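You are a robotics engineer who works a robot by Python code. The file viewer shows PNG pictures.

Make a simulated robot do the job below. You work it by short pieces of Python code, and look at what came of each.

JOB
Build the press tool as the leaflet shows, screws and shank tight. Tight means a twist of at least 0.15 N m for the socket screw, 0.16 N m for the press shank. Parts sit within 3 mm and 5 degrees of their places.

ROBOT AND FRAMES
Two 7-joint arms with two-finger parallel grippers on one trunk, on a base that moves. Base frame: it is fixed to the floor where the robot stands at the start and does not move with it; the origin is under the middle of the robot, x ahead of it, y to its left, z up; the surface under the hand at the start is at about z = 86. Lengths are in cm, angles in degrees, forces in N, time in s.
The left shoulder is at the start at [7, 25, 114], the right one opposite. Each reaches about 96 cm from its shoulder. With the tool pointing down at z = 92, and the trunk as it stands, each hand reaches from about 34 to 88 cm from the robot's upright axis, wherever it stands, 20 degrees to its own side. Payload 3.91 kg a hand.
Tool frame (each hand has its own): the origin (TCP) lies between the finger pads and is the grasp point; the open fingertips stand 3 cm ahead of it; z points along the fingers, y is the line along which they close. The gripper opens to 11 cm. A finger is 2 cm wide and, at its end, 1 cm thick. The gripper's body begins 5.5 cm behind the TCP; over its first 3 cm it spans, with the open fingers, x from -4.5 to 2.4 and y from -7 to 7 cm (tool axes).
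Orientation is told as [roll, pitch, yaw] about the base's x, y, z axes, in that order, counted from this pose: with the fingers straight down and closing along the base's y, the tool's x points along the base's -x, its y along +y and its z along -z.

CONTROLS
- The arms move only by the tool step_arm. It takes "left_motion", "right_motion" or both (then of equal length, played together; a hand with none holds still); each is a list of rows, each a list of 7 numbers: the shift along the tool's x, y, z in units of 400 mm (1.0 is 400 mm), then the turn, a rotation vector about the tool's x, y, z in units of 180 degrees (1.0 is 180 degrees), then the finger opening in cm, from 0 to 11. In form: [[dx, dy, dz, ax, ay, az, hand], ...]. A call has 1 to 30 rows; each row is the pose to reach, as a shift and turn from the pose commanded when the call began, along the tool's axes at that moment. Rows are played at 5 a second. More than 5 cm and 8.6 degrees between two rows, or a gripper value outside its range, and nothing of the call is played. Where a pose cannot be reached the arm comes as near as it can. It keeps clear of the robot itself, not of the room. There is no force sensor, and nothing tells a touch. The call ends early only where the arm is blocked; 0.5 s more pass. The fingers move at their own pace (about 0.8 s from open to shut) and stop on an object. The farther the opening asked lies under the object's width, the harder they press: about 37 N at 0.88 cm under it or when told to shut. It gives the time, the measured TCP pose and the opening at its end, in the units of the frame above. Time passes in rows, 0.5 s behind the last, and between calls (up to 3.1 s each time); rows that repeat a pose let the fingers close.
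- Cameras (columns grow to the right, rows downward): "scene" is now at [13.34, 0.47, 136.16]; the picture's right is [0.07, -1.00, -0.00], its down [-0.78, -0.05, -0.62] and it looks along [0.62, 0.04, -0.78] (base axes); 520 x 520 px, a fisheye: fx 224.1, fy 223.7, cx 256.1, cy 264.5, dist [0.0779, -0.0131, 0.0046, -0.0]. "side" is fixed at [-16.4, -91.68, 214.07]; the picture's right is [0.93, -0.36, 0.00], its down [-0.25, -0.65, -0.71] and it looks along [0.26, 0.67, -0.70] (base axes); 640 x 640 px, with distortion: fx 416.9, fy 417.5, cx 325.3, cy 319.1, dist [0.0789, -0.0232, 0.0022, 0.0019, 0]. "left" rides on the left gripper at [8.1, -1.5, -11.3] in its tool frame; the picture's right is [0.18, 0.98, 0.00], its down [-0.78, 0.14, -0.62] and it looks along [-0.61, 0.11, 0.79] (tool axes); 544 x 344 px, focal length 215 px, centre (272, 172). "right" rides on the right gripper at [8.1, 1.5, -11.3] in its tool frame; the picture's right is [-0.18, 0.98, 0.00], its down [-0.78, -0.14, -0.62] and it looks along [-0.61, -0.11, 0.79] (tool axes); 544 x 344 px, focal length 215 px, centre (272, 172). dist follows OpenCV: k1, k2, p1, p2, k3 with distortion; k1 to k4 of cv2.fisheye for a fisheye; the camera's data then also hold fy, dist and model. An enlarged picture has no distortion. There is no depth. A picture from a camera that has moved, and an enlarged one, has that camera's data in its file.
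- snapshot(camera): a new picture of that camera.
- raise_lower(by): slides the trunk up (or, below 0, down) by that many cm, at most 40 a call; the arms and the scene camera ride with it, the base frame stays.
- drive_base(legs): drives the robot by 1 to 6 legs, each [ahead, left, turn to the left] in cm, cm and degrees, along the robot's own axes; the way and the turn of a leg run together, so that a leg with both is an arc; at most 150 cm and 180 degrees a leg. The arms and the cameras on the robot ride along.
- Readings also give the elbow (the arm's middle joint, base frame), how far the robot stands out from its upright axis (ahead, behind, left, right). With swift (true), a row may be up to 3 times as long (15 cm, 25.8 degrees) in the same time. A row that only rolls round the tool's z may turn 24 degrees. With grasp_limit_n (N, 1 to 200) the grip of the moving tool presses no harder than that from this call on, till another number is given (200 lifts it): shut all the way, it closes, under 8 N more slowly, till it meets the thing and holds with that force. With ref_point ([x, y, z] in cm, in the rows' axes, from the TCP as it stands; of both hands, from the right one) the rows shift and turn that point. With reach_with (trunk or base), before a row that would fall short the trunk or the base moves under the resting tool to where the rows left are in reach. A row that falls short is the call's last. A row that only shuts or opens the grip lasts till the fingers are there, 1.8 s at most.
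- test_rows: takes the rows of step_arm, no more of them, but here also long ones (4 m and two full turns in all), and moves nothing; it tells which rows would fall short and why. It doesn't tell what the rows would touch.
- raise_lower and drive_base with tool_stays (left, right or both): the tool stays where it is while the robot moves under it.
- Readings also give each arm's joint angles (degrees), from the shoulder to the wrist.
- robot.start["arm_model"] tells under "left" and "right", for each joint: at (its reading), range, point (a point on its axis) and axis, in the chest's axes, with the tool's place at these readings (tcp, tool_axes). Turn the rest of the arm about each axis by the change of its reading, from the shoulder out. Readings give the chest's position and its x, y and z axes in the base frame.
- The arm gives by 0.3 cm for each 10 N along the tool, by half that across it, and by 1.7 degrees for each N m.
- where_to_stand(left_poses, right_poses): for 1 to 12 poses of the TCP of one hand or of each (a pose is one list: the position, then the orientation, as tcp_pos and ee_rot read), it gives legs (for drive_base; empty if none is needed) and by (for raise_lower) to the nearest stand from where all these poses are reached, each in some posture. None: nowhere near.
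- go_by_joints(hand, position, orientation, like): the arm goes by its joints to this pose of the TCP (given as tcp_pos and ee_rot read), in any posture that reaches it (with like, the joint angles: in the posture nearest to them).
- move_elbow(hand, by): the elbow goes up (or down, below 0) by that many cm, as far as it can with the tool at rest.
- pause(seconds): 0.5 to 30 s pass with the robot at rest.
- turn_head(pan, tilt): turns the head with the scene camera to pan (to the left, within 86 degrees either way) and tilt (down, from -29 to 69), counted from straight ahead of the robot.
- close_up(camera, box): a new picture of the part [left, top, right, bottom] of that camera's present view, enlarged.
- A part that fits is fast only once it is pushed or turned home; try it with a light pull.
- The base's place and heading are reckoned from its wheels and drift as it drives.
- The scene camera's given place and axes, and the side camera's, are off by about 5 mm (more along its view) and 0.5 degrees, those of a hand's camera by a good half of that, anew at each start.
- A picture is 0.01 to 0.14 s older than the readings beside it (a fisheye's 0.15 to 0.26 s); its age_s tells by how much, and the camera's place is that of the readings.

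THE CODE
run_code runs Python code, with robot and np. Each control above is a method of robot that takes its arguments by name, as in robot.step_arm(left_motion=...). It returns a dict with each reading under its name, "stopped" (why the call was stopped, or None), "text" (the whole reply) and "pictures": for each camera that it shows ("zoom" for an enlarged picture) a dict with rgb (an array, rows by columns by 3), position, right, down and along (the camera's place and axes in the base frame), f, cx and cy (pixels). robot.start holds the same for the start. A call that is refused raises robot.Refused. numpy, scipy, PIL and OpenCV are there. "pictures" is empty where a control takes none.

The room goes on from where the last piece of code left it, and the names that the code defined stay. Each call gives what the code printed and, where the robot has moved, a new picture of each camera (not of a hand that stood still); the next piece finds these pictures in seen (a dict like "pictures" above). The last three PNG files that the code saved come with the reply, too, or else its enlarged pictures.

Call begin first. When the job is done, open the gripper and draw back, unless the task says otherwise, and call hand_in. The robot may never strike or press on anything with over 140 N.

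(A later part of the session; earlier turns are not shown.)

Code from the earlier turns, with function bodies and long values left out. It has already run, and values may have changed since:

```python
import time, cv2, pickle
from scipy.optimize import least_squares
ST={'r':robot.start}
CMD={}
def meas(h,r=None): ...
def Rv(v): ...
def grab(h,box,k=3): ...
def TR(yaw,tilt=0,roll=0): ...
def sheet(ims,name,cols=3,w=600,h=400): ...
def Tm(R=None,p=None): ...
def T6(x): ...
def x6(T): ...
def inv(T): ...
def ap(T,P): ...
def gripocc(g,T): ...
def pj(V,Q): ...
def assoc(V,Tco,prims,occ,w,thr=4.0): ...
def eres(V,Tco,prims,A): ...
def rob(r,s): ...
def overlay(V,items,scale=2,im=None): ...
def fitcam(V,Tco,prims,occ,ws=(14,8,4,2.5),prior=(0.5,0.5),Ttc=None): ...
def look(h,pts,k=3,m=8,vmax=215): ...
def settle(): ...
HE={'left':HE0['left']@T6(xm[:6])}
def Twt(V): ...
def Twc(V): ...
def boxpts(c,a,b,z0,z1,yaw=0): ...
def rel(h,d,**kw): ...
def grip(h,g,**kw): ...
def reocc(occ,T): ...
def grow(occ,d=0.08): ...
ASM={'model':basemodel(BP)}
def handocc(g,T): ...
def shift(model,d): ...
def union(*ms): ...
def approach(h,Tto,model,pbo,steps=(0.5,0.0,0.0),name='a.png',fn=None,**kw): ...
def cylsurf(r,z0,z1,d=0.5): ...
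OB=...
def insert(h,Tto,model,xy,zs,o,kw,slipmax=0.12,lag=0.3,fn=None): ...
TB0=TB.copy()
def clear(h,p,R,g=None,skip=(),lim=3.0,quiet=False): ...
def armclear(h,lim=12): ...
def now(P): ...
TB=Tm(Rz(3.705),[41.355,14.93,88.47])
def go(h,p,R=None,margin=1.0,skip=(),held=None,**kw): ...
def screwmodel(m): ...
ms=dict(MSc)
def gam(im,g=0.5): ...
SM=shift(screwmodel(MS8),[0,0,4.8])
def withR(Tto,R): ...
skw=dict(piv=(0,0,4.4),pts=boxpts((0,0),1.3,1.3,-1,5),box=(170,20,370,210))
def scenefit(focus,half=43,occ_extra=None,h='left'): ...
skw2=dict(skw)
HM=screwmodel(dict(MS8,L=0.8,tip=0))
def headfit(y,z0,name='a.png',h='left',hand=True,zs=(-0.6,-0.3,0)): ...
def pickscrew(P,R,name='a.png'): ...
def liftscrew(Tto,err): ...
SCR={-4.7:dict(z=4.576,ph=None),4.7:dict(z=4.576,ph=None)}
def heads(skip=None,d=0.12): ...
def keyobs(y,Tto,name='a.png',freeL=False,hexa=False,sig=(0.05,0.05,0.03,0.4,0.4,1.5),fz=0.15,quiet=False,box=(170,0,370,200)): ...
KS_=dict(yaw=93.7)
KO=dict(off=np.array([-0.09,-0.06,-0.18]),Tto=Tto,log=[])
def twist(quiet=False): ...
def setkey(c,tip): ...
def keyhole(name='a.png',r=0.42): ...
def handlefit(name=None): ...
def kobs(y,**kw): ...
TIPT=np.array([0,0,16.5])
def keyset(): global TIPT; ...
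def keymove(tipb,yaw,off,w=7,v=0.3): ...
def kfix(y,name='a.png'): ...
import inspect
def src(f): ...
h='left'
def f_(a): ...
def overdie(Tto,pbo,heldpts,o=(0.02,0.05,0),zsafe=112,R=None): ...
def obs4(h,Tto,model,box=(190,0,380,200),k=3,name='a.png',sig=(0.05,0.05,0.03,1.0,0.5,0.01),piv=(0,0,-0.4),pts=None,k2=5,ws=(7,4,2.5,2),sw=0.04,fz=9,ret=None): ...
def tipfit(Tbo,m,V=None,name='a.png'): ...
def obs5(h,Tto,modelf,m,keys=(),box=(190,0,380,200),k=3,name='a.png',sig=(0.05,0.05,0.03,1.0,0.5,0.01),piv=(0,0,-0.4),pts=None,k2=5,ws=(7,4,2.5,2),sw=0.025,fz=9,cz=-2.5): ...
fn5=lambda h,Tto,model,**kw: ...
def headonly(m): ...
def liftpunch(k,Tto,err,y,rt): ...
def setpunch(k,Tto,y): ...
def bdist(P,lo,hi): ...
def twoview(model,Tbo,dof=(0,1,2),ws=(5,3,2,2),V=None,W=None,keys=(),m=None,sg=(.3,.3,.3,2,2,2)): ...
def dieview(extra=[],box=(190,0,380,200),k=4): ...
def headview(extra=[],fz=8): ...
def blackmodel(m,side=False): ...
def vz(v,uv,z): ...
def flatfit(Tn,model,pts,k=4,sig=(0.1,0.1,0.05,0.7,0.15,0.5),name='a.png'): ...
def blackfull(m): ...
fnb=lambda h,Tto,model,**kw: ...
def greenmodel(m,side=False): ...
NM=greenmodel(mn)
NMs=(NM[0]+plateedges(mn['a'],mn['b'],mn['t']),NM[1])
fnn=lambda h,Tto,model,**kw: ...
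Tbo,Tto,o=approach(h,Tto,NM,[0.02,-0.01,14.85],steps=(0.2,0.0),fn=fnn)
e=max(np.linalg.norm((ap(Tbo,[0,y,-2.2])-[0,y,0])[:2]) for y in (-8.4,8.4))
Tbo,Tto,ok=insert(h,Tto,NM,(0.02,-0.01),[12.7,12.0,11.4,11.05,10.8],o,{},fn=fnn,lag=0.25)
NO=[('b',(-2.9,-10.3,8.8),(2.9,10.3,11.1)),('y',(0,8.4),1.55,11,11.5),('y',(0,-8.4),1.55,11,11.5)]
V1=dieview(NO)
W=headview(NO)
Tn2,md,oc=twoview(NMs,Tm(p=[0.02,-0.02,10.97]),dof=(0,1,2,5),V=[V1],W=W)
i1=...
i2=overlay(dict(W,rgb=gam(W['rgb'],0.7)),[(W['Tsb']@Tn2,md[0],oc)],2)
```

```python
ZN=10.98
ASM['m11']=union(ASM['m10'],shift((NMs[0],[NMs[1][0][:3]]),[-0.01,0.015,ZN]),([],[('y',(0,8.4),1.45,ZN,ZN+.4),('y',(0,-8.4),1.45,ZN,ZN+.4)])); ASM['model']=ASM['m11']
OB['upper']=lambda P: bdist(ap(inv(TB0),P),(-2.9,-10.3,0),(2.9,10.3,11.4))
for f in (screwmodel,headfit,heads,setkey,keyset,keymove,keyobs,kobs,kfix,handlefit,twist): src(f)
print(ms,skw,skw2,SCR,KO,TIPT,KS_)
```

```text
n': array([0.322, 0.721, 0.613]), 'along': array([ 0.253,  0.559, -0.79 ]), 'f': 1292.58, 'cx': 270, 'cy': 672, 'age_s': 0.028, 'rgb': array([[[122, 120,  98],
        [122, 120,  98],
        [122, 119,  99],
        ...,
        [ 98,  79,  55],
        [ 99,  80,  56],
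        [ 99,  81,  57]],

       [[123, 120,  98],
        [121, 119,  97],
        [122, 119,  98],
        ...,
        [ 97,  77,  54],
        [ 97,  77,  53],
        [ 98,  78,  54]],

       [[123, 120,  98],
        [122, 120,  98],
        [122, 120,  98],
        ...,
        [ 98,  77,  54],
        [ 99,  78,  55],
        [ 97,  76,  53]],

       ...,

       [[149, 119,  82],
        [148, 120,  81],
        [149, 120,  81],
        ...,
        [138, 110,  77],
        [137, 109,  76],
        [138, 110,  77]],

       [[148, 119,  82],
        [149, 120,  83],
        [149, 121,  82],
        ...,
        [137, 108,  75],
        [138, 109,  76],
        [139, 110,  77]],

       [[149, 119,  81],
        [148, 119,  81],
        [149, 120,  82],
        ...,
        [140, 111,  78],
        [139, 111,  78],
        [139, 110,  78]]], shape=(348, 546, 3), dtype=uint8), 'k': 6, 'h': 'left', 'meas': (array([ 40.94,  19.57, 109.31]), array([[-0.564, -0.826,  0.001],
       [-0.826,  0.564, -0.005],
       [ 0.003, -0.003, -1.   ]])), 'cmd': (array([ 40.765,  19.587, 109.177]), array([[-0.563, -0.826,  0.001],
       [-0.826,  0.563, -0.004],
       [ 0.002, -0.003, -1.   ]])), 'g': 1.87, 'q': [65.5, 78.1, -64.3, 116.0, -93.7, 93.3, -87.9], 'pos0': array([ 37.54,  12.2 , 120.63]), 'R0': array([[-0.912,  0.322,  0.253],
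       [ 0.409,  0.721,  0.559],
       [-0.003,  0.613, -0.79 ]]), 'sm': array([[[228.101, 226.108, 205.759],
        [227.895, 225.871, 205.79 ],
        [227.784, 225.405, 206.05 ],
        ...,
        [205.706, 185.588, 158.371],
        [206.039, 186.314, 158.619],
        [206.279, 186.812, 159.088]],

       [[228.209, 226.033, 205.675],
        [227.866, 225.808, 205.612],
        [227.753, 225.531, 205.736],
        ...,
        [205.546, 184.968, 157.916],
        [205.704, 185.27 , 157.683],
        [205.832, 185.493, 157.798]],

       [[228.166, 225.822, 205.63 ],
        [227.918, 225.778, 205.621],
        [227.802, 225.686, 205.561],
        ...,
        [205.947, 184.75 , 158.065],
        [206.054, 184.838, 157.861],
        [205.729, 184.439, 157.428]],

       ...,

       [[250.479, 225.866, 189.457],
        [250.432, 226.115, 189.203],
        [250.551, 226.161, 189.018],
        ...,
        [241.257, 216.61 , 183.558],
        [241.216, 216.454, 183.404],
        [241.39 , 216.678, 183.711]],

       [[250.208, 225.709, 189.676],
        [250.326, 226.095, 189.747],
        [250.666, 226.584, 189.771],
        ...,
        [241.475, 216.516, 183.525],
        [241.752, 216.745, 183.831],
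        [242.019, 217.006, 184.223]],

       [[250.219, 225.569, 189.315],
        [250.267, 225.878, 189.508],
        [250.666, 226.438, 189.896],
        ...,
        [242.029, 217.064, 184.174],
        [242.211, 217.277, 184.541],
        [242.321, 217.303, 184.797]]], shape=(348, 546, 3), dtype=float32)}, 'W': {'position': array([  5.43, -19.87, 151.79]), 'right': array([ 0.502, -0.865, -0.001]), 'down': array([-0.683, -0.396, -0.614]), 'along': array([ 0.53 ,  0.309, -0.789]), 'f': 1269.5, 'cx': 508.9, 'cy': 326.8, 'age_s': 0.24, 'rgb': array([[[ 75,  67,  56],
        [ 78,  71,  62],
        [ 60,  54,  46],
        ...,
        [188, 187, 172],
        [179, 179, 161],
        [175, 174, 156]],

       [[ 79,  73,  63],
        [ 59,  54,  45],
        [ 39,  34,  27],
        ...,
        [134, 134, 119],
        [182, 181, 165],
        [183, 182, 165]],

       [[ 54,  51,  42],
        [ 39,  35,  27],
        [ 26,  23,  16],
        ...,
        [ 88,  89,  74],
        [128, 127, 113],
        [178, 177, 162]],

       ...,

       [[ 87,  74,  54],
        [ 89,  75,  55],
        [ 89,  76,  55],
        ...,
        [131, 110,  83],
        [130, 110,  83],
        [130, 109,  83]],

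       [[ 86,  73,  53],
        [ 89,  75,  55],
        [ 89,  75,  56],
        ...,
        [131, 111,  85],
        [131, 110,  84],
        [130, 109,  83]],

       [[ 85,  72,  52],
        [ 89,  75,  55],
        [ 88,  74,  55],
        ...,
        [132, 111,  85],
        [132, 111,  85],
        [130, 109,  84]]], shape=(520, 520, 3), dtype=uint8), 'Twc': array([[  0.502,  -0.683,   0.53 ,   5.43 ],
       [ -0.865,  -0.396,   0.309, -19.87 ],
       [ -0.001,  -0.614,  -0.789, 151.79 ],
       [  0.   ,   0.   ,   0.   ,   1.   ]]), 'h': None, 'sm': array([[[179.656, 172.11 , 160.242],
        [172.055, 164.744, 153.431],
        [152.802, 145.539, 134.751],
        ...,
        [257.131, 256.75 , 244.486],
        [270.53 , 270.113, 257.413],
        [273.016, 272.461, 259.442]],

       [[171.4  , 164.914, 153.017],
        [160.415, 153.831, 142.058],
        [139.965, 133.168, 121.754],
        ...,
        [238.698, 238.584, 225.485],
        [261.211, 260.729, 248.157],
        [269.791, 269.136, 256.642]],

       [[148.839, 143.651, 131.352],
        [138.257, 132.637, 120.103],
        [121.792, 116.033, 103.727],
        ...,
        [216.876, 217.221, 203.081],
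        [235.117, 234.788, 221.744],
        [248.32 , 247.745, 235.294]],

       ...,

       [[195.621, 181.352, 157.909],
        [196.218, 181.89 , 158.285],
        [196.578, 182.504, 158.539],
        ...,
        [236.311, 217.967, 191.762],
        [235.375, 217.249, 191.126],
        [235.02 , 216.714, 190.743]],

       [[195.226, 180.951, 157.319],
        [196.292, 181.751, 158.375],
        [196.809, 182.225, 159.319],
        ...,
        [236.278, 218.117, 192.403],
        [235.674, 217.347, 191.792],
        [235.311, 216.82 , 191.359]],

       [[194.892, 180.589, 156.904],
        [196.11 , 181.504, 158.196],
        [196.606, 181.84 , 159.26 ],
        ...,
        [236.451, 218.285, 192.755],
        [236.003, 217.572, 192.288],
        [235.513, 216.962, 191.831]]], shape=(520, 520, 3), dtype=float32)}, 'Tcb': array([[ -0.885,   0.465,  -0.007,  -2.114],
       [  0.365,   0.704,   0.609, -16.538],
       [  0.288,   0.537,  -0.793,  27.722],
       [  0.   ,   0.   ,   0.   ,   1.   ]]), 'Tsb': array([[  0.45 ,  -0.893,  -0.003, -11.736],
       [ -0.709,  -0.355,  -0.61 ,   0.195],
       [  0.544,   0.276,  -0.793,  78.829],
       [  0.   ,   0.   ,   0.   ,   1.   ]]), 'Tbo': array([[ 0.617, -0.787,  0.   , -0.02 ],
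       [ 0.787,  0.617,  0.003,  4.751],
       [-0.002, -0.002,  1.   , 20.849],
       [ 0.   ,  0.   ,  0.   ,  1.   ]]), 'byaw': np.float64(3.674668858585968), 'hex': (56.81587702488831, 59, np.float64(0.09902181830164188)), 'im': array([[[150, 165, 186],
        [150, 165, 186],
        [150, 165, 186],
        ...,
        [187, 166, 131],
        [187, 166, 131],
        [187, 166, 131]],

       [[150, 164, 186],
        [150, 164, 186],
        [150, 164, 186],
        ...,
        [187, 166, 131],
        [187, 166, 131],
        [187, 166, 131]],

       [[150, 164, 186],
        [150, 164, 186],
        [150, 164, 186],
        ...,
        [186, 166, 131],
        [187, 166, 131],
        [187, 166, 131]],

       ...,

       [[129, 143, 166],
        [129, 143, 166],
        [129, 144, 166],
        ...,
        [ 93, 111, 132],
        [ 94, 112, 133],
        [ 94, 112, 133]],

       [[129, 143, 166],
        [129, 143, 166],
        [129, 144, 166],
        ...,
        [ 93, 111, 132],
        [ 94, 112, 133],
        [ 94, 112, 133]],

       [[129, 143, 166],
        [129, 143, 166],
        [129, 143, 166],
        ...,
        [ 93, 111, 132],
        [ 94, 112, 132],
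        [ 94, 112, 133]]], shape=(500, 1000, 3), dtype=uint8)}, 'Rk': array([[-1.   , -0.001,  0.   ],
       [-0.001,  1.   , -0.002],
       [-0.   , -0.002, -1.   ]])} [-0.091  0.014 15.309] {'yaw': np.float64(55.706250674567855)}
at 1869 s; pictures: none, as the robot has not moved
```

```python
S3=now(np.array([52.41,-14.49,91.61])); S4=now(np.array([52.73,-19.47,91.61])); print(S3,S4)
for P in (S3,S4):
    for yaw,t in ((3.7,0),(3.7,-8),(3.7,-12),(3.7,-16),(20,-12),(-15,-12),(183.7,0)):
        R=TR(yaw,t); at=np.array([0,0,2.4])+R.T@[0,0,0.4]; print(yaw,t,end=' '); clear(h,P-R@at,R,2.4,lim=4)
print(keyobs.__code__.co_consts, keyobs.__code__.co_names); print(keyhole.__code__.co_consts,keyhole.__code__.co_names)
print(SM[1],HM[1])
```

```text
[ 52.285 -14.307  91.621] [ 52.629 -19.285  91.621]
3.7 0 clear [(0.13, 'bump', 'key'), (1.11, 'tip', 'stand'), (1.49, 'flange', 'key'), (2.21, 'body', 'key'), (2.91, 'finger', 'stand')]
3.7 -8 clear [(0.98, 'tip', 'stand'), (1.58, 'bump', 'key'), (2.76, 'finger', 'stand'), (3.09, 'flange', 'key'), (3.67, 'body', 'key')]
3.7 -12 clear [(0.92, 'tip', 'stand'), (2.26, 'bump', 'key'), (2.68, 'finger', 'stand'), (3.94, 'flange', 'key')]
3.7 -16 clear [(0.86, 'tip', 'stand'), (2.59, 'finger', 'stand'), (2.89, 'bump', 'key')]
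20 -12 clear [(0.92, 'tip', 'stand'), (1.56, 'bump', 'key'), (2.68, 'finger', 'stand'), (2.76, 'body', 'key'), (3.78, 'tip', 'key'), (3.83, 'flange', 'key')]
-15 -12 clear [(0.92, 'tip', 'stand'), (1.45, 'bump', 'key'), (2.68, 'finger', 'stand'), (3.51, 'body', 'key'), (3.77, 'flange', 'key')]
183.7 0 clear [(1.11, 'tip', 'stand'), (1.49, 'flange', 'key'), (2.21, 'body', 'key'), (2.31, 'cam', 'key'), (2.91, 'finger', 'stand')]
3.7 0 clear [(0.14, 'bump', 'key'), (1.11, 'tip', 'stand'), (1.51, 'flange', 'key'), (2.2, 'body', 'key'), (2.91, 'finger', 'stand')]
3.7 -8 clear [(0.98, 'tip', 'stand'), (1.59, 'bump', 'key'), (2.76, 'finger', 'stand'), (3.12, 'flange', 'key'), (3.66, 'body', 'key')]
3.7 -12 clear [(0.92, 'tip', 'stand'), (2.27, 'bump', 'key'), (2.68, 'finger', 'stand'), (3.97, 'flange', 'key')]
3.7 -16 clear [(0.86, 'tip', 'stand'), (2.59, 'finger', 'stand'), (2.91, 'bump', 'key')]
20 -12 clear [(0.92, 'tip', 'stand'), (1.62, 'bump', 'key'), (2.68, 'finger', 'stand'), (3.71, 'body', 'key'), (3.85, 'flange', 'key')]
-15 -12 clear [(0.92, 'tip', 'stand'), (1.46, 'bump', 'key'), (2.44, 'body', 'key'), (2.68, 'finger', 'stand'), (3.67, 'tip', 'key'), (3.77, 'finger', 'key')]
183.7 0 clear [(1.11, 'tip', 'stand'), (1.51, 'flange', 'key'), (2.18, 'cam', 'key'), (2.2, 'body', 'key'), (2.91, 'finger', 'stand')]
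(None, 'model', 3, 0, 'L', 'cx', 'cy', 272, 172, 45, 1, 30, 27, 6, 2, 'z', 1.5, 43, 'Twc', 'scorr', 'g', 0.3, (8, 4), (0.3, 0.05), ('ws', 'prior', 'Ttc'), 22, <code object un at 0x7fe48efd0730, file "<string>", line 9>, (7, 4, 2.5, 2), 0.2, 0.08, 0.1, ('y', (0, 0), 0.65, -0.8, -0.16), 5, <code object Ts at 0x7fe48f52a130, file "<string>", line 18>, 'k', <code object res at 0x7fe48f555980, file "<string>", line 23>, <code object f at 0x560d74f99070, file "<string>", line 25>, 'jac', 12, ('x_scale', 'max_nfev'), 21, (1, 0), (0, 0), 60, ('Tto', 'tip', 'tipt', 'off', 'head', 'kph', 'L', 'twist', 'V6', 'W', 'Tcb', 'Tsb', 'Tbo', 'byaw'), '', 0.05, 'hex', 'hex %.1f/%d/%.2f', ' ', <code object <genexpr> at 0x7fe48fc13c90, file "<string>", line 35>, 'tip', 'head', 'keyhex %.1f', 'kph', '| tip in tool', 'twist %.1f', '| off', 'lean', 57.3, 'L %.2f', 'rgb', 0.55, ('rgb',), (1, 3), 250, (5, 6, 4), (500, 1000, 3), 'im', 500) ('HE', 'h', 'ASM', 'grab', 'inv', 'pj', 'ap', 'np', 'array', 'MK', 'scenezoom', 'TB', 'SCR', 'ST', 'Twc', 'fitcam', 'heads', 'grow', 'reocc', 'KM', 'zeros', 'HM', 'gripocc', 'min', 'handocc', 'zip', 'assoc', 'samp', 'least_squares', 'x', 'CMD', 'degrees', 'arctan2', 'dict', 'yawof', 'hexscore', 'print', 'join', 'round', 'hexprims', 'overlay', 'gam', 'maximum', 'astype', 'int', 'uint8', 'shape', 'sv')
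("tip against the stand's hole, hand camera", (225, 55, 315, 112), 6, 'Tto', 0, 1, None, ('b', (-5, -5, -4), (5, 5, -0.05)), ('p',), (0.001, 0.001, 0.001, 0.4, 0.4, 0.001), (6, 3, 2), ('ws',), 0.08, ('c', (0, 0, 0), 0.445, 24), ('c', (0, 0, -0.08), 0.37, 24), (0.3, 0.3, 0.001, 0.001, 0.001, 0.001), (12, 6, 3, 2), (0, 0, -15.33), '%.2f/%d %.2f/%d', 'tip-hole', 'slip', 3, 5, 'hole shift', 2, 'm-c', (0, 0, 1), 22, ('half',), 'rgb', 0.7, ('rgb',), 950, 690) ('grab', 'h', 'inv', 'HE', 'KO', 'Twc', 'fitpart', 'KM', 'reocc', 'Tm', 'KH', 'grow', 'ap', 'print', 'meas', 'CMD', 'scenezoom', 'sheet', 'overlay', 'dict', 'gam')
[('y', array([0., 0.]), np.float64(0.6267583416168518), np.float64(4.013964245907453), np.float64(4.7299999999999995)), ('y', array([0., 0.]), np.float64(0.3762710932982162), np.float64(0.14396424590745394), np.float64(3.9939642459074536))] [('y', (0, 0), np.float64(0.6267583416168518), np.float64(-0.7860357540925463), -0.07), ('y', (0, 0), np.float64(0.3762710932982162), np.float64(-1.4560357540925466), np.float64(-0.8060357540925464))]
at 1869 s; pictures: none, as the robot has not moved
```

```python
Rs=TR(3.7,-12)
import functools
go(h,[48,-6,112]); go(h,[50,-12,112],Rs,grip=2.4)
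_go=go
def go(h,p,R=None,margin=1.0,skip=(),held=None,**kw): return _go(h,p,R,margin,skip,held,**kw)
Tto,err=pickscrew(S3,Rs)
```

```text
clear [(0.92, 'tip', 'stand'), (2.26, 'bump', 'key'), (2.68, 'finger', 'stand')]
arm clear [(9.5, 'fore', 'key')]
see: med 0.18 n 78 shift [ 0.041 -0.146 -0.021]
see: med 0.13 n 79 shift [-0.084  0.089  0.008]
see: med 0.18 n 78 shift [ 0.129 -0.028 -0.011]
err [-0.045 -0.096  0.052]
left t 1879.8 p [ 51.92 -14.3   93.47] rpy [0.0, -12.2, 3.7] g 2.44 | m-c [-0.045  0.147 -0.083] [ 0.01 -0.2  -0.  ] | q [75.3, 29.8, -99.8, 99.5, -118.4, 73.2, -99.4] el [35.45, 19.2, 122.13] chest [-5.89, -23.56, 131.32]
at 1880 s; pictures: scene, left, side, a.png
```

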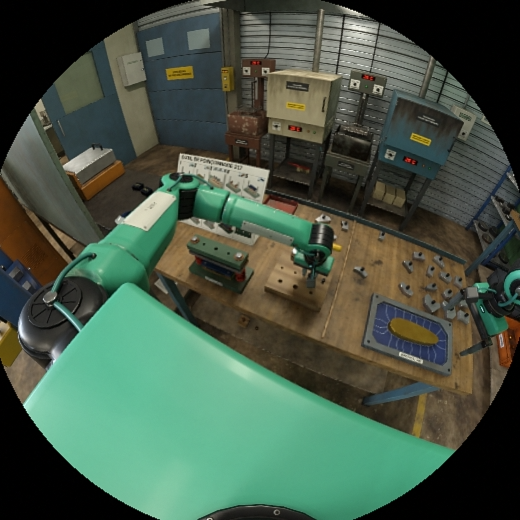

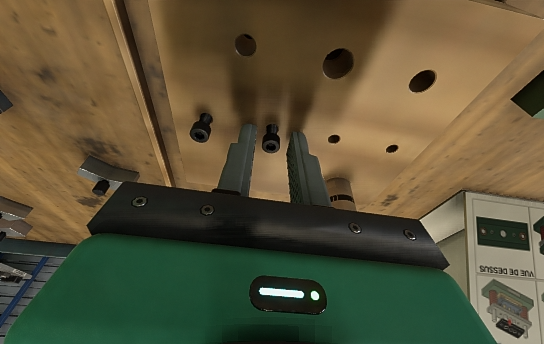

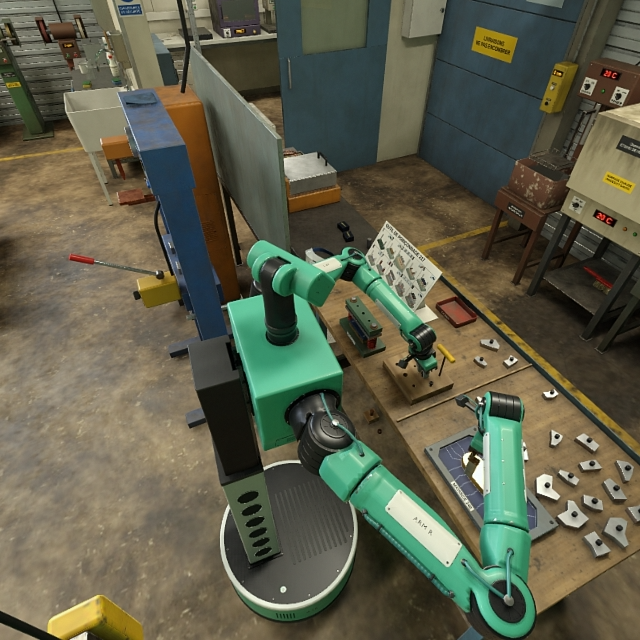

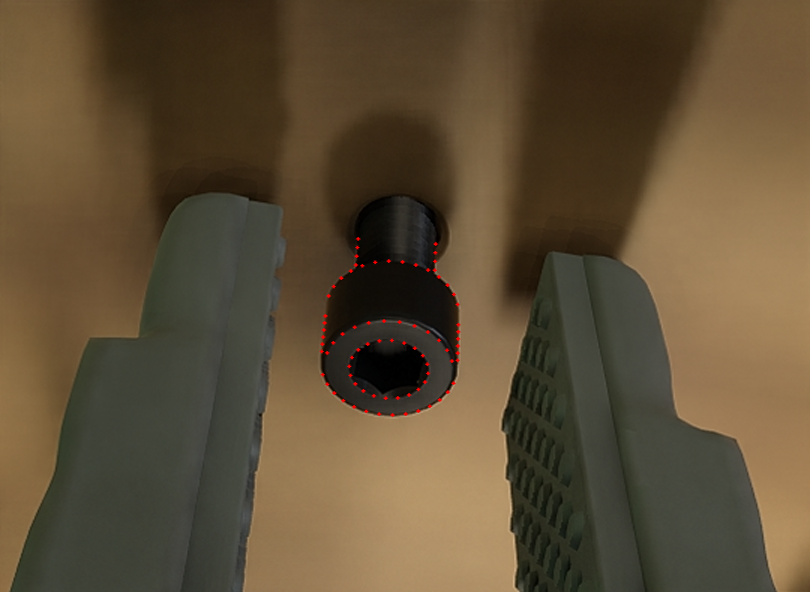

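```python
Tto=liftscrew(Tto,err)
def screwover(Tto,y):
    sp=ap(Tto,cylsurf(0.65,0,4.8)); c=CMD[h][0]
    go(h,[c[0]-2.5,c[1],c[2]+2],held=sp,v=1); go(h,[48,-10,112],held=sp,v=1.5)
    R=TR(93.7,-12); a=R@Tto[:3,2]; R=Rv(np.degrees(np.cross(a,[0,0,1.])))@R
    go(h,[44,2,112],R,held=sp,v=1.5); Tto=withR(Tto,R)
    overdie(Tto,[-0.01,y+0.015,ZN+1.6],cylsurf(0.65,0,4.8),o=(-0.02,0.08,0),zsafe=112,R=R)
    return Tto
skw5=dict(pts=boxpts((0,0),1.3,1.3,-1,5),piv=(0,0,4.4),cz=1.5,fz=11,box=(170,0,370,200))
fns=lambda h,Tto,model,**kw: obs5(h,Tto,lambda m:SM,{},(),**dict(skw5,**kw))
Tto=screwover(Tto,4.7); armclear(h)
Tbo,Tto=fns(h,Tto,SM,sig=(.1,.1,.1,2,1,.01),ws=(10,6,3,2,2))
```

```text
grip 1.16
left t 1884.7 p [ 51.82 -14.43  99.47] rpy [0.1, -12.1, 3.7] g 1.16 | m-c [-0.145  0.017 -0.083] [ 0.1  -0.09  0.02] | q [79.9, 31.1, -97.1, 103.3, -113.6, 77.8, -99.5] el [35.96, 19.91, 125.13] chest [-5.89, -23.55, 131.32]
0.1273133478586445 65 [ 0.024 -0.004 -0.008 -0.831 -1.227  0.   ]
lean [-0.857 -1.078 -0.055]
arm clear [(10.3, 'upper', 'partition'), (11.8, 'fore', 'partition')]
scene base 0.31/741
part 0.14/61 head 0.48/20 base 0.27/93 slip [-0.001 -0.001 -0.004 -0.018  0.04 ] hs [0.005 0.007 0.009] {}
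   in base [ 0.039  4.859 12.463  0.175 -0.102] tip [ 0.039  4.859 12.463] | vis-cmd [ 0.006  0.206 -0.115] m-c [0.074 0.224 0.048]
at 1897 s; pictures: scene, left, side, b.png, a.png
```

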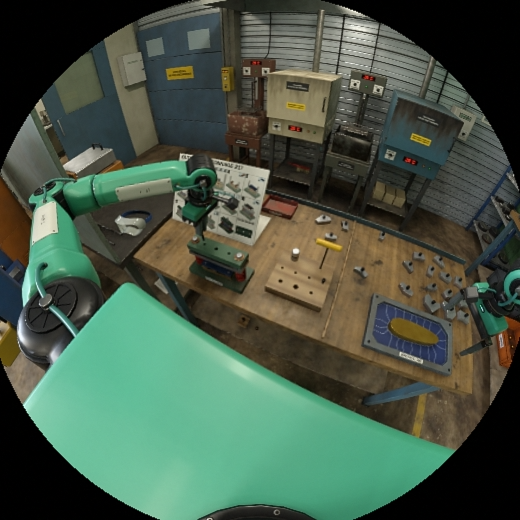

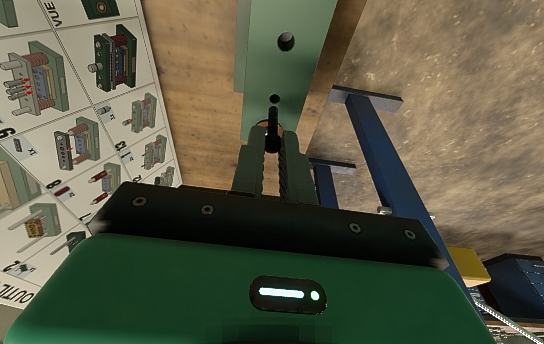

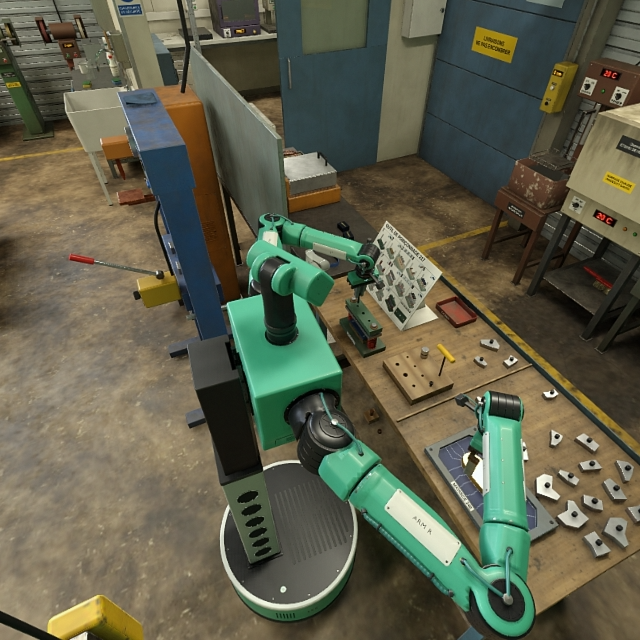

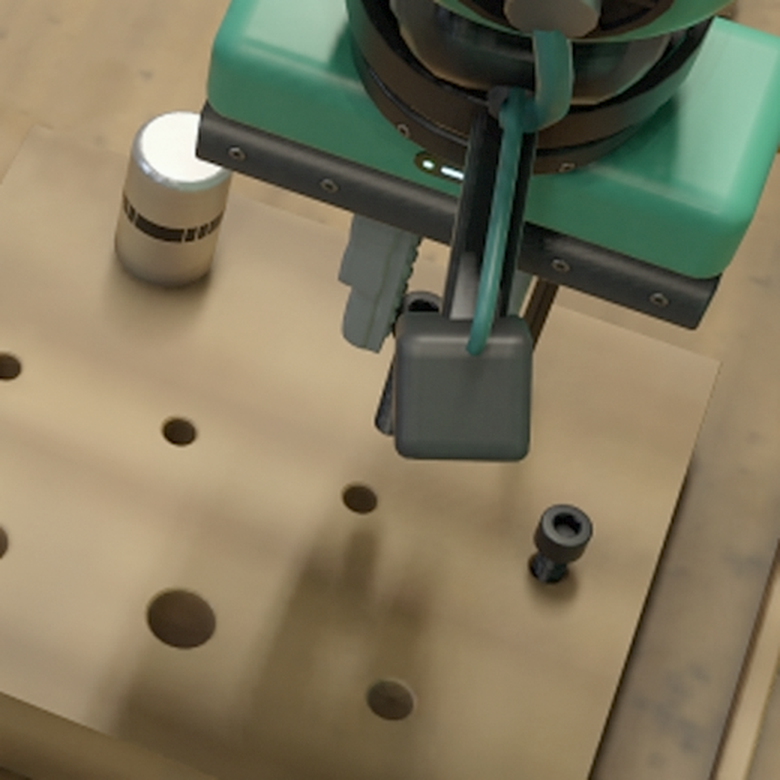

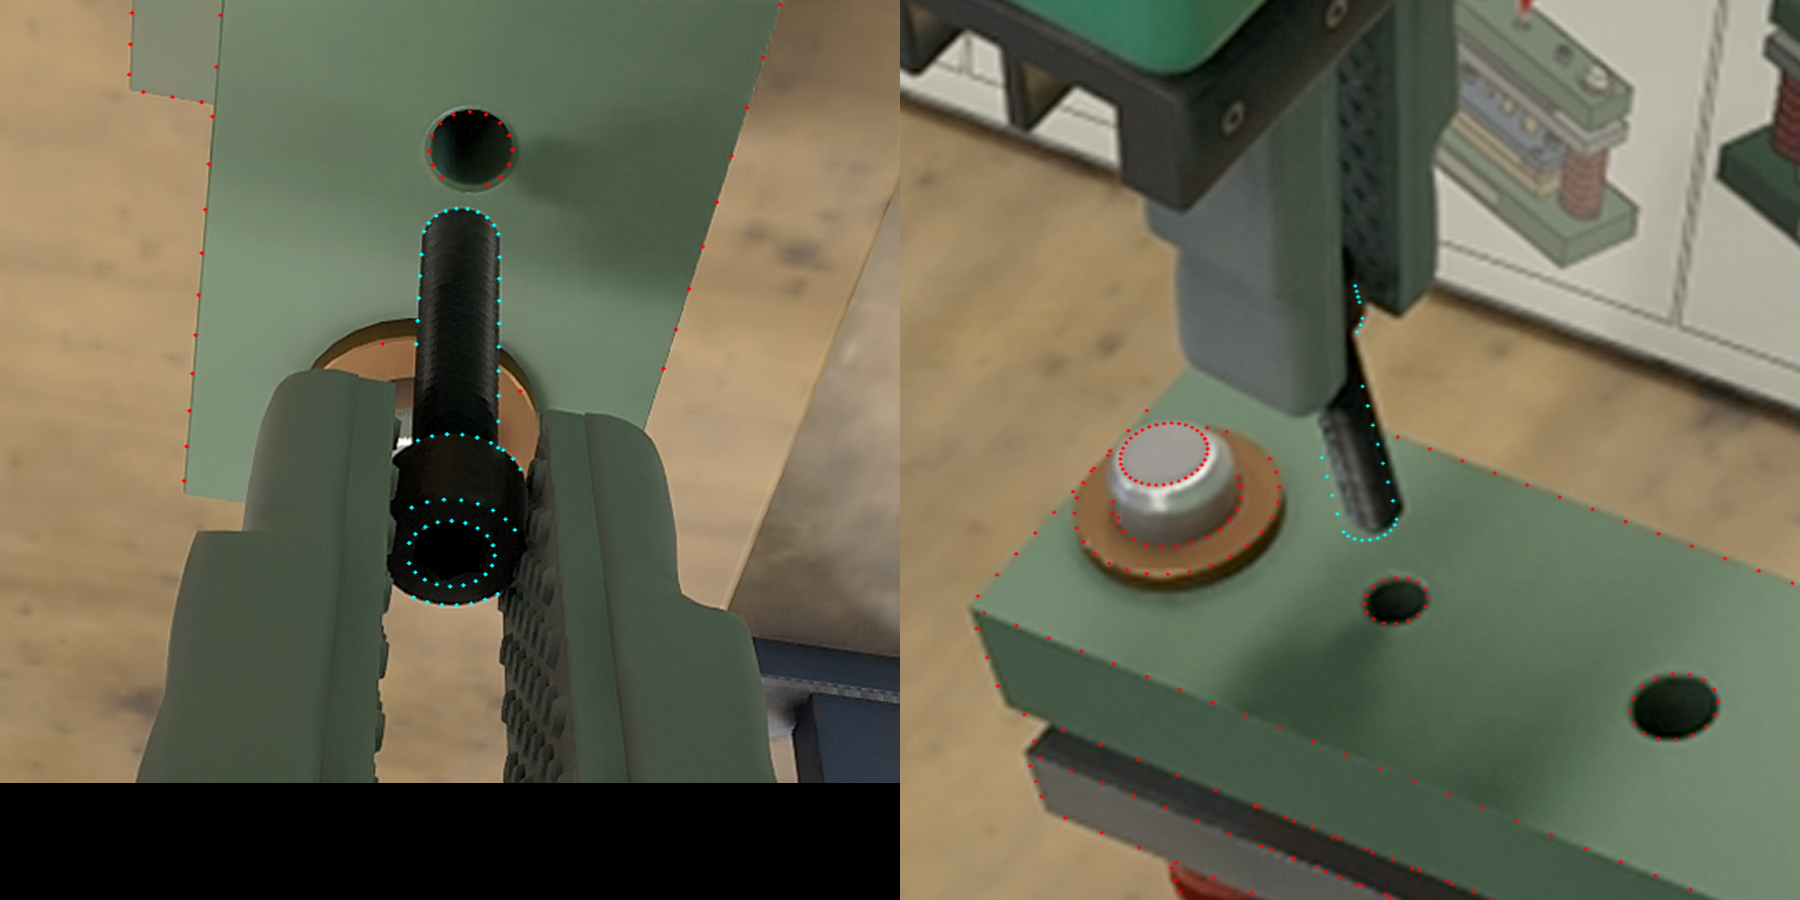

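```python
def screwtip(Tbo,name='b.png'):
    bm=ASM['model']; V=ST['V']; Tcb=V['Tcb']; V2=look(h,ap(TB@Tbo,boxpts((0,0),1.3,1.3,-2.2,2.5)),6)
    W=scenefit([0,Tbo[1,3]/2,11],occ_extra=grow(reocc(SM[1],inv(Tbo)),0.3)); Tsb=W['Tsb']
    pr=[('s',(0,0),0.396,0.3,1.8,8),('c',(0,0,0.1),0.396,16,'near')]; ray=inv(Tcb)[:3,3]-Tbo[:3,3]; ray/=ray[2]; best=None
    for s0 in (-0.3,0,0.2,0.4):
        x=ray*s0
        for w in (5,3,2):
            T=Tm(p=x)@Tbo; oc=SM[1]+reocc(bm[1],T); A=assoc(V2,Tcb@T,pr,oc,w*1.5,3); B=assoc(W,Tsb@T,pr,oc,w*.7,3)
            x=least_squares(lambda x:np.r_[rob(eres(V2,Tcb@Tm(p=x)@Tbo,pr,A),.5)*A['wt'],rob(eres(W,Tsb@Tm(p=x)@Tbo,pr,B),.3)*B['wt']*2,x*0.1],x).x
        T=Tm(p=x)@Tbo; sc=(np.exp(-(eres(W,Tsb@T,pr,B)/.4)**2)*B['wt']**2).sum()+(np.exp(-(eres(V2,Tcb@T,pr,A)/.8)**2)*A['wt']**2).sum()
        if best is None or sc>best[0]: best=(sc,T,oc,x)
    sc,T,oc,x=best; print('tip',T[:3,3],'d',x,'score %.1f'%sc)
    i2=overlay(dict(W,rgb=gam(W['rgb'],0.7)),[(Tsb,bm[0],W['ob']),(Tsb@T,SM[0],oc)],6); c=pj(W,ap(Tsb@T,np.array([[0,0,1.]])))[0]*6
    sheet([overlay(dict(V2,rgb=gam(V2['rgb'],0.7)),[(Tcb,bm[0],bm[1]),(Tcb@T,SM[0],oc)],1.5),cv2.getRectSubPix(i2,(900,900),(float(c[0]),float(c[1])))],name,2,900,900)
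    return T
T=screwtip(Tbo); print([q for q in SM[0]][-2:])
```

```text
scene base 0.31/738
tip [ 0.06   4.734 12.646] d [ 0.021 -0.125  0.183] score 49.6
[('s', array([0., 0.]), np.float64(0.3962710932982162), np.float64(0.14396424590745394), np.float64(3.9439642459074533), 10), ('c', array([0.   , 0.   , 0.074]), np.float64(0.3962710932982162), 10, 'near')]
at 1897 s; pictures: b.png
```

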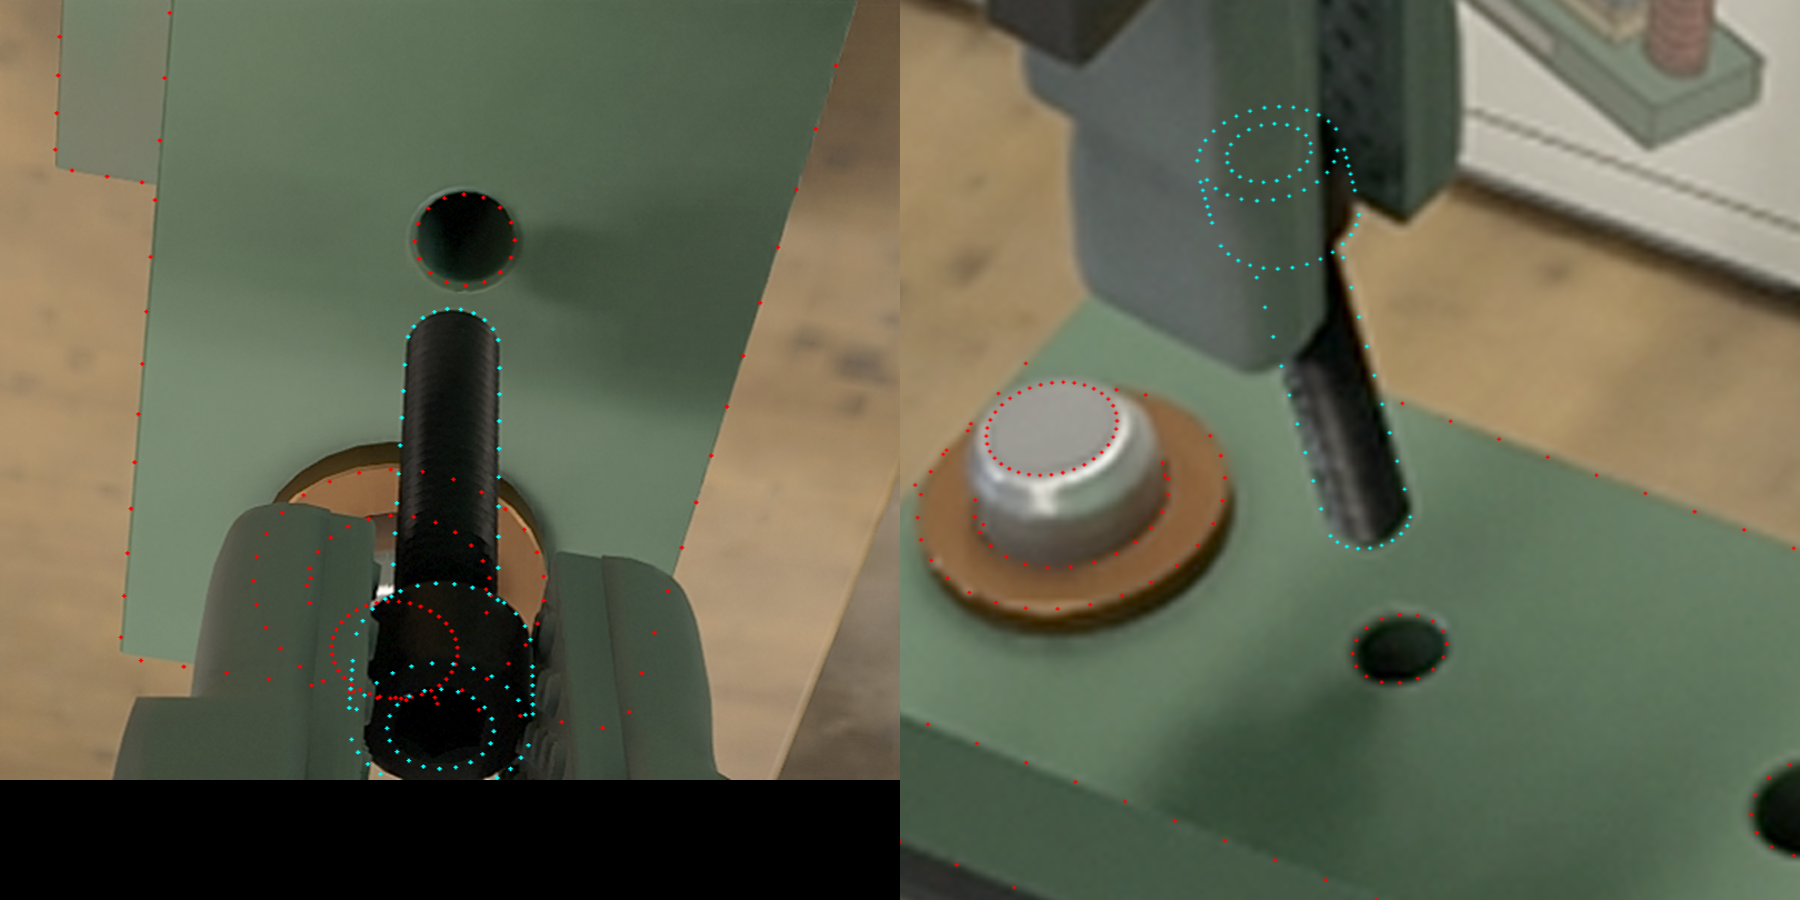

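```python
def obs6(h,Tto,model,tipo=(0,0,0),box=(170,0,370,200),k=3,name='a.png',sig=(0.03,0.03,0.02,0.7,0.5,0.01),piv=(0,0,4.4),pts=None,k2=5,ws=(5,3,2,2),sw=0.02,fz=11,cz=1.5,sr=0.15,starts=(-0.15,0,0.15,0.3)):
    H=HE[h]; bm=ASM['model']; V=grab(h,box,k); Tcb=inv(Twc(V))@TB; Tcp=inv(H)@Tto
    V2=V if pts is None else look(h,ap(Twt(V)@Tto,pts),k2)
    ob=bm[1]+grow(reocc(model[1],inv(Tcp)@Tcb),0.25)
    Tcb,e2,n2,x2=fitcam(V,Tcb,bm[0],ob,ws=(8,4,2.5,2),prior=(0.3,0.05),Ttc=H); Tbt=inv(H@Tcb)
    W=scenefit([0,Tbt[1,3]/2,fz],occ_extra=grow(reocc(model[1],inv(Tbt@Tto)),0.25)); Tsb=W['Tsb']
    t0=ap(Tbt@Tto,tipo); t0[2]=max(t0[2],ZN); ray=inv(Tcb)[:3,3]-t0; ray/=ray[2]
    Pv=Tm(p=piv); sg=np.r_[sig,sw,sw,sw,sr]; best=None
    def un(x):
        T=Tto@Pv@T6(x[:6])@inv(Pv); Tb=Tm(p=ray*x[9])@Tbt; return T,Tb,inv(H)@T,Tsb@Tm(p=x[6:9])@Tb@T
    for s0 in starts:
        x=np.zeros(10); x[9]=s0
        for w in ws:
            T,Tb,Tc,Ts=un(x); oc=model[1]+grow(reocc(bm[1],Tb@T),0.03)
            A=assoc(V2,Tc,model[0],oc+gripocc(V['g'],T),w*1.4,3); B=assoc(W,Ts,model[0],oc+handocc(V['g'],T),w*0.6,3)
            def f(x):
                T,Tb,Tc,Ts=un(x)
                return np.r_[rob(eres(V2,Tc,model[0],A),max(w/5,.5))*A['wt'],rob(eres(W,Ts,model[0],B),max(w/7,.3))*B['wt']*1.5,x/sg]
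            x=least_squares(f,x,x_scale=sg).x
        T,Tb,Tc,Ts=un(x); sc=(np.exp(-(eres(W,Ts,model[0],B)/.4)**2)*B['wt']**2).sum()+(np.exp(-(eres(V2,Tc,model[0],A)/.8)**2)*A['wt']**2).sum()*0.5-0.5*(x[9]/sr)**2
        if best is None or sc>best[0]: best=(sc,x,A,B,oc)
    sc,x,A,B,oc=best; T,Tb,Tc,Ts=un(x); Tbo=Tb@T; md=lambda r: np.median(abs(r)) if len(r) else 0
    print('part %.2f/%d head %.2f/%d base %.2f/%d'%(md(eres(V2,Tc,model[0],A)),len(A['k']),md(eres(W,Ts,model[0],B)),len(B['k']),e2,n2),'slip',x[:5],'ray %.2f'%x[9])
    print('   in base',x6(Tbo)[:5],'| vis-cmd',ap(TB,Tb[:3,3])-CMD[h][0],'m-c',meas(h)[0]-CMD[h][0])
    if name:
        i1=overlay(dict(V2,rgb=gam(V2['rgb'],0.6)),[(Tcb,bm[0],ob+gripocc(V['g'],inv(Tbt))),(Tc,model[0],oc+gripocc(V['g'],T))],1.5)
        i2=overlay(dict(W,rgb=gam(W['rgb'],0.7)),[(Tsb,bm[0],W['ob']),(Ts,model[0],oc+handocc(V['g'],T))],5)
        c=pj(W,ap(Ts,np.array([[0,0,cz]])))[0]*5; sheet([i1,cv2.getRectSubPix(i2,(800,800),(float(c[0]),float(c[1])))],name,2,800,800)
    ST['V']=V; V['Tcb']=Tcb
    return Tbo,T
SMd=([('s',)+q[1:5]+(24,) if q[0]=='s' and q[2]<0.5 else q for q in SM[0]],SM[1])
fns=lambda h,Tto,model,**kw: obs6(h,Tto,SMd,pts=boxpts((0,0),1.3,1.3,-1,5),**kw)
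Tbo,Tto,o=approach(h,Tto,SM,[-0.01,4.715,ZN+0.3],steps=(0.4,0,0),fn=fns); print(o)
```

```text
scene base 0.31/742
part 0.12/82 head 0.23/43 base 0.26/93 slip [-0.     0.    -0.    -0.001 -0.008] ray 0.19
   in base [ 0.057  4.736 12.655  0.175 -0.109] | vis-cmd [0.032 0.084 0.077] m-c [0.074 0.224 0.048]
scene base 0.30/712
part 0.15/83 head 0.26/43 base 0.23/85 slip [ 0.001 -0.001  0.    -0.042  0.013] ray 0.17
   in base [-0.194  4.702 11.723  0.108 -0.092] | vis-cmd [-0.151  0.067  0.12 ] m-c [-0.04   0.089  0.012]
scene base 0.31/699
part 0.16/81 head 0.29/42 base 0.17/77 slip [-0.001  0.     0.    -0.019 -0.012] ray 0.18
   in base [-0.07   4.689 11.276  0.105 -0.079] | vis-cmd [-0.144  0.043  0.101] m-c [-0.082  0.041  0.111]
scene base 0.31/699
part 0.15/80 head 0.24/42 base 0.19/78 slip [-0.001  0.    -0.001  0.003 -0.016] ray 0.18
   in base [-0.044  4.665 11.263  0.111 -0.125] | vis-cmd [-0.15   0.004  0.087] m-c [-0.071 -0.015  0.119]
[-0.115  0.059  0.098]
at 1901 s; pictures: scene, left, side, a.png
```

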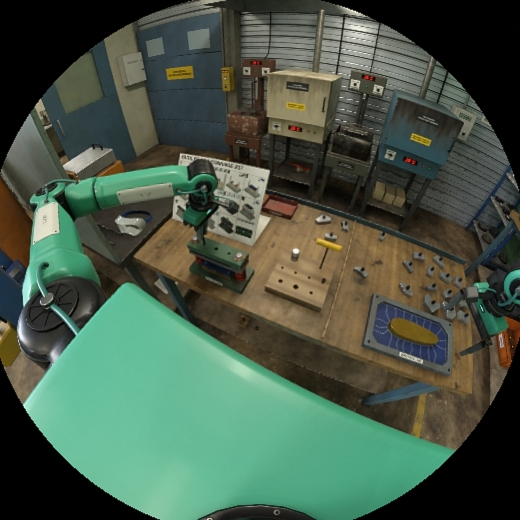

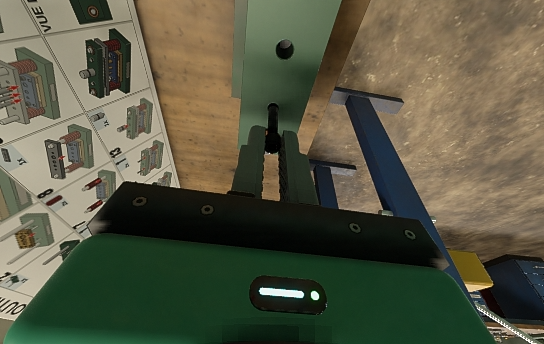

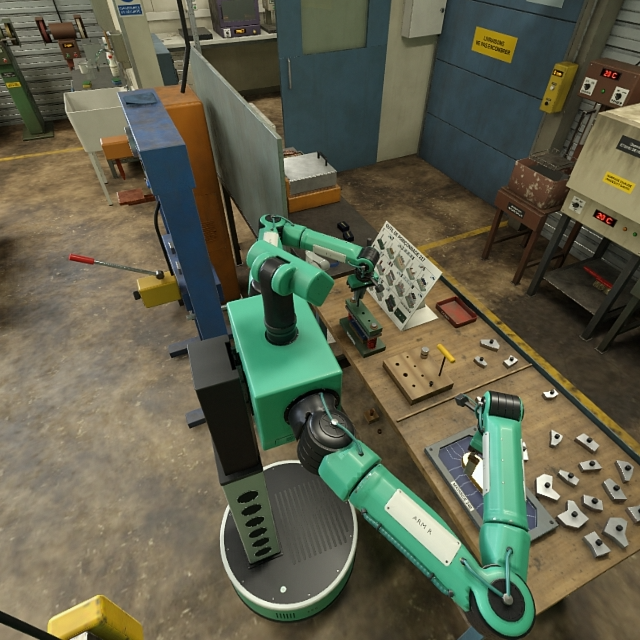

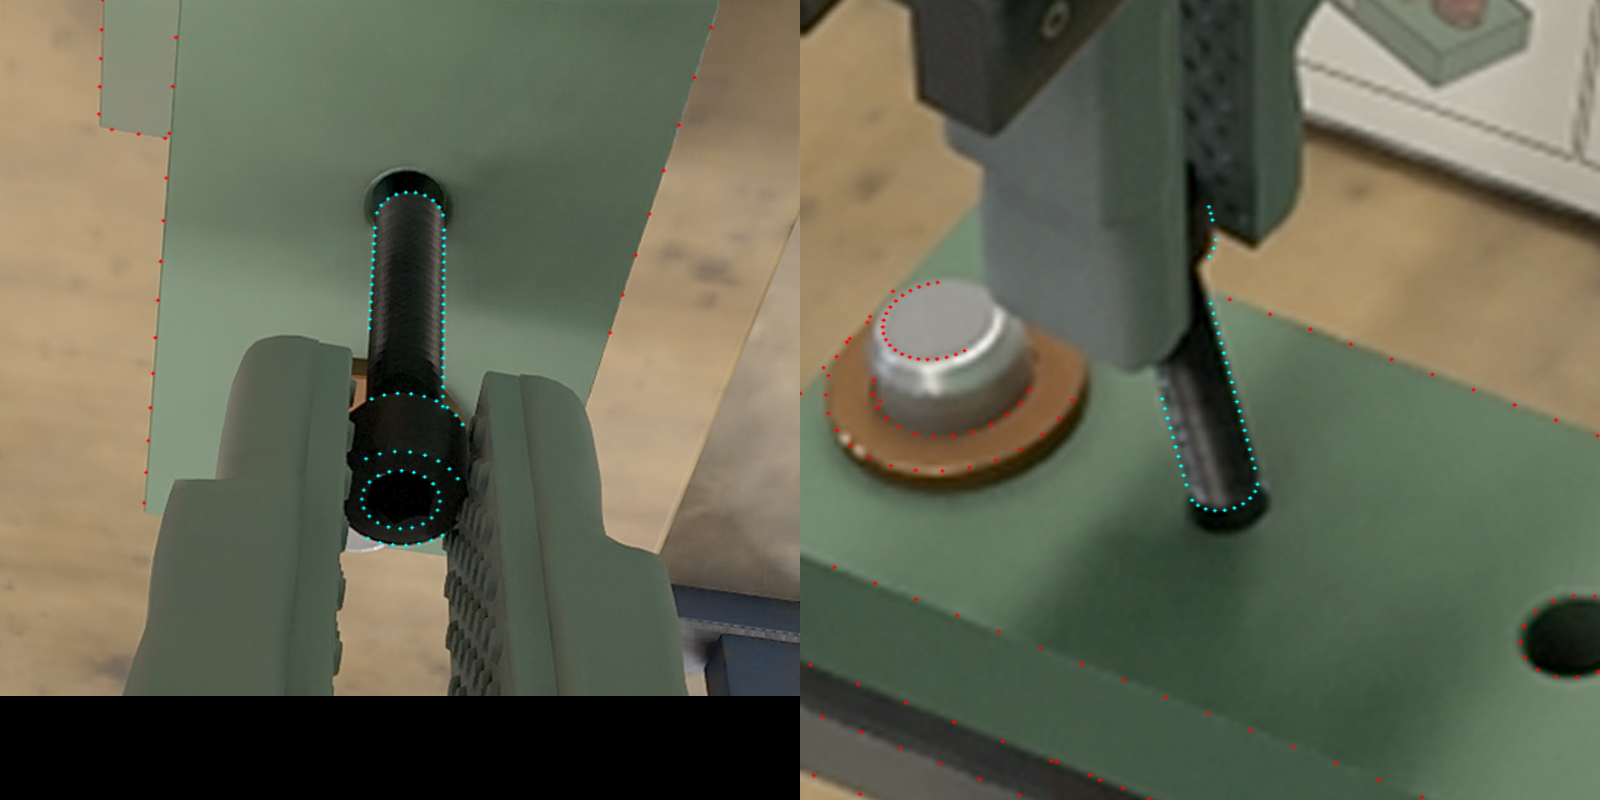

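```python
s_=inspect.getsource(obs6).replace("starts=(-0.15,0,0.15,0.3))","starts=(-0.15,0,0.15,0.3),r0=0)").replace("*B['wt']*1.5,x/sg]","*B['wt']*1.5,(x-np.r_[np.zeros(9),r0])/sg]")
exec(s_)
o=np.array([-0.13,0.035,0.09])
ikw=dict(starts=(0.17,),r0=0.17,sr=0.03,sig=(0.03,0.03,0.02,0.5,0.3,0.01))
Tbo,Tto,ok=insert(h,Tto,SM,(-0.01,4.715),[10.7,10.0,9.2,8.55,8.0,7.65,7.4],o,ikw,fn=fns,lag=0.25); print(ok)
```

```text
scene base 0.30/688
part 0.14/69 head 0.29/31 base 0.20/80 slip [ 0.001  0.001 -0.002 -0.339 -0.02 ] ray 0.17
   in base [ 0.09   4.727 10.637 -0.276 -0.153] | vis-cmd [-0.054  0.061  0.028] m-c [ 0.002  0.041 -0.006]
scene base 0.31/666
part 0.16/61 head 0.31/22 base 0.23/90 slip [-0.002  0.005 -0.005 -0.11  -0.025] ray 0.16
   in base [ 0.028  4.773  9.978 -0.357 -0.122] | vis-cmd [-0.107  0.079  0.041] m-c [-0.094  0.096 -0.018]
scene base 0.31/662
part 0.24/51 head 0.32/12 base 0.33/94 slip [-0.001  0.007 -0.008  0.025  0.083] ray 0.15
   in base [ 0.058  4.817  9.162 -0.625 -0.039] | vis-cmd [-0.074  0.147  0.022] m-c [-0.064  0.152 -0.022]
scene base 0.28/648
part 0.21/46 head 0.38/6 base 0.34/99 slip [-0.003  0.004 -0.004  0.006 -0.035] ray 0.16
   in base [ 0.069  4.77   8.617 -0.474 -0.008] | vis-cmd [-0.059  0.088  0.107] m-c [-0.111  0.221  0.105]
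scene base 0.29/641
part 0.33/44 head 0.00/0 base 0.38/101 slip [ 0.002 -0.002 -0.002 -0.184 -0.035] ray 0.17
   in base [ 0.04   4.697  8.111 -0.613 -0.028] | vis-cmd [-0.087  0.028  0.184] m-c [ 0.008 -0.035  0.237]
scene base 0.27/634
part 0.32/34 head 0.89/7 base 0.38/105 slip [-0.012 -0.064 -0.026  0.11  -0.014] ray 0.16
   in base [-0.004  4.635  7.687 -0.462  0.064] | vis-cmd [-0.1    0.001  0.189] m-c [-0.086  0.099  0.141]
scene base 0.28/635
part 0.34/34 head 0.94/6 base 0.38/106 slip [ 0.    -0.    -0.001  0.145 -0.011] ray 0.16
   in base [ 0.002  4.644  7.691 -0.306  0.021] | vis-cmd [-0.106 -0.06   0.451] m-c [-0.093  0.043  0.397]
HELD UP
False
at 1912 s; pictures: scene, left, side, a.png
```

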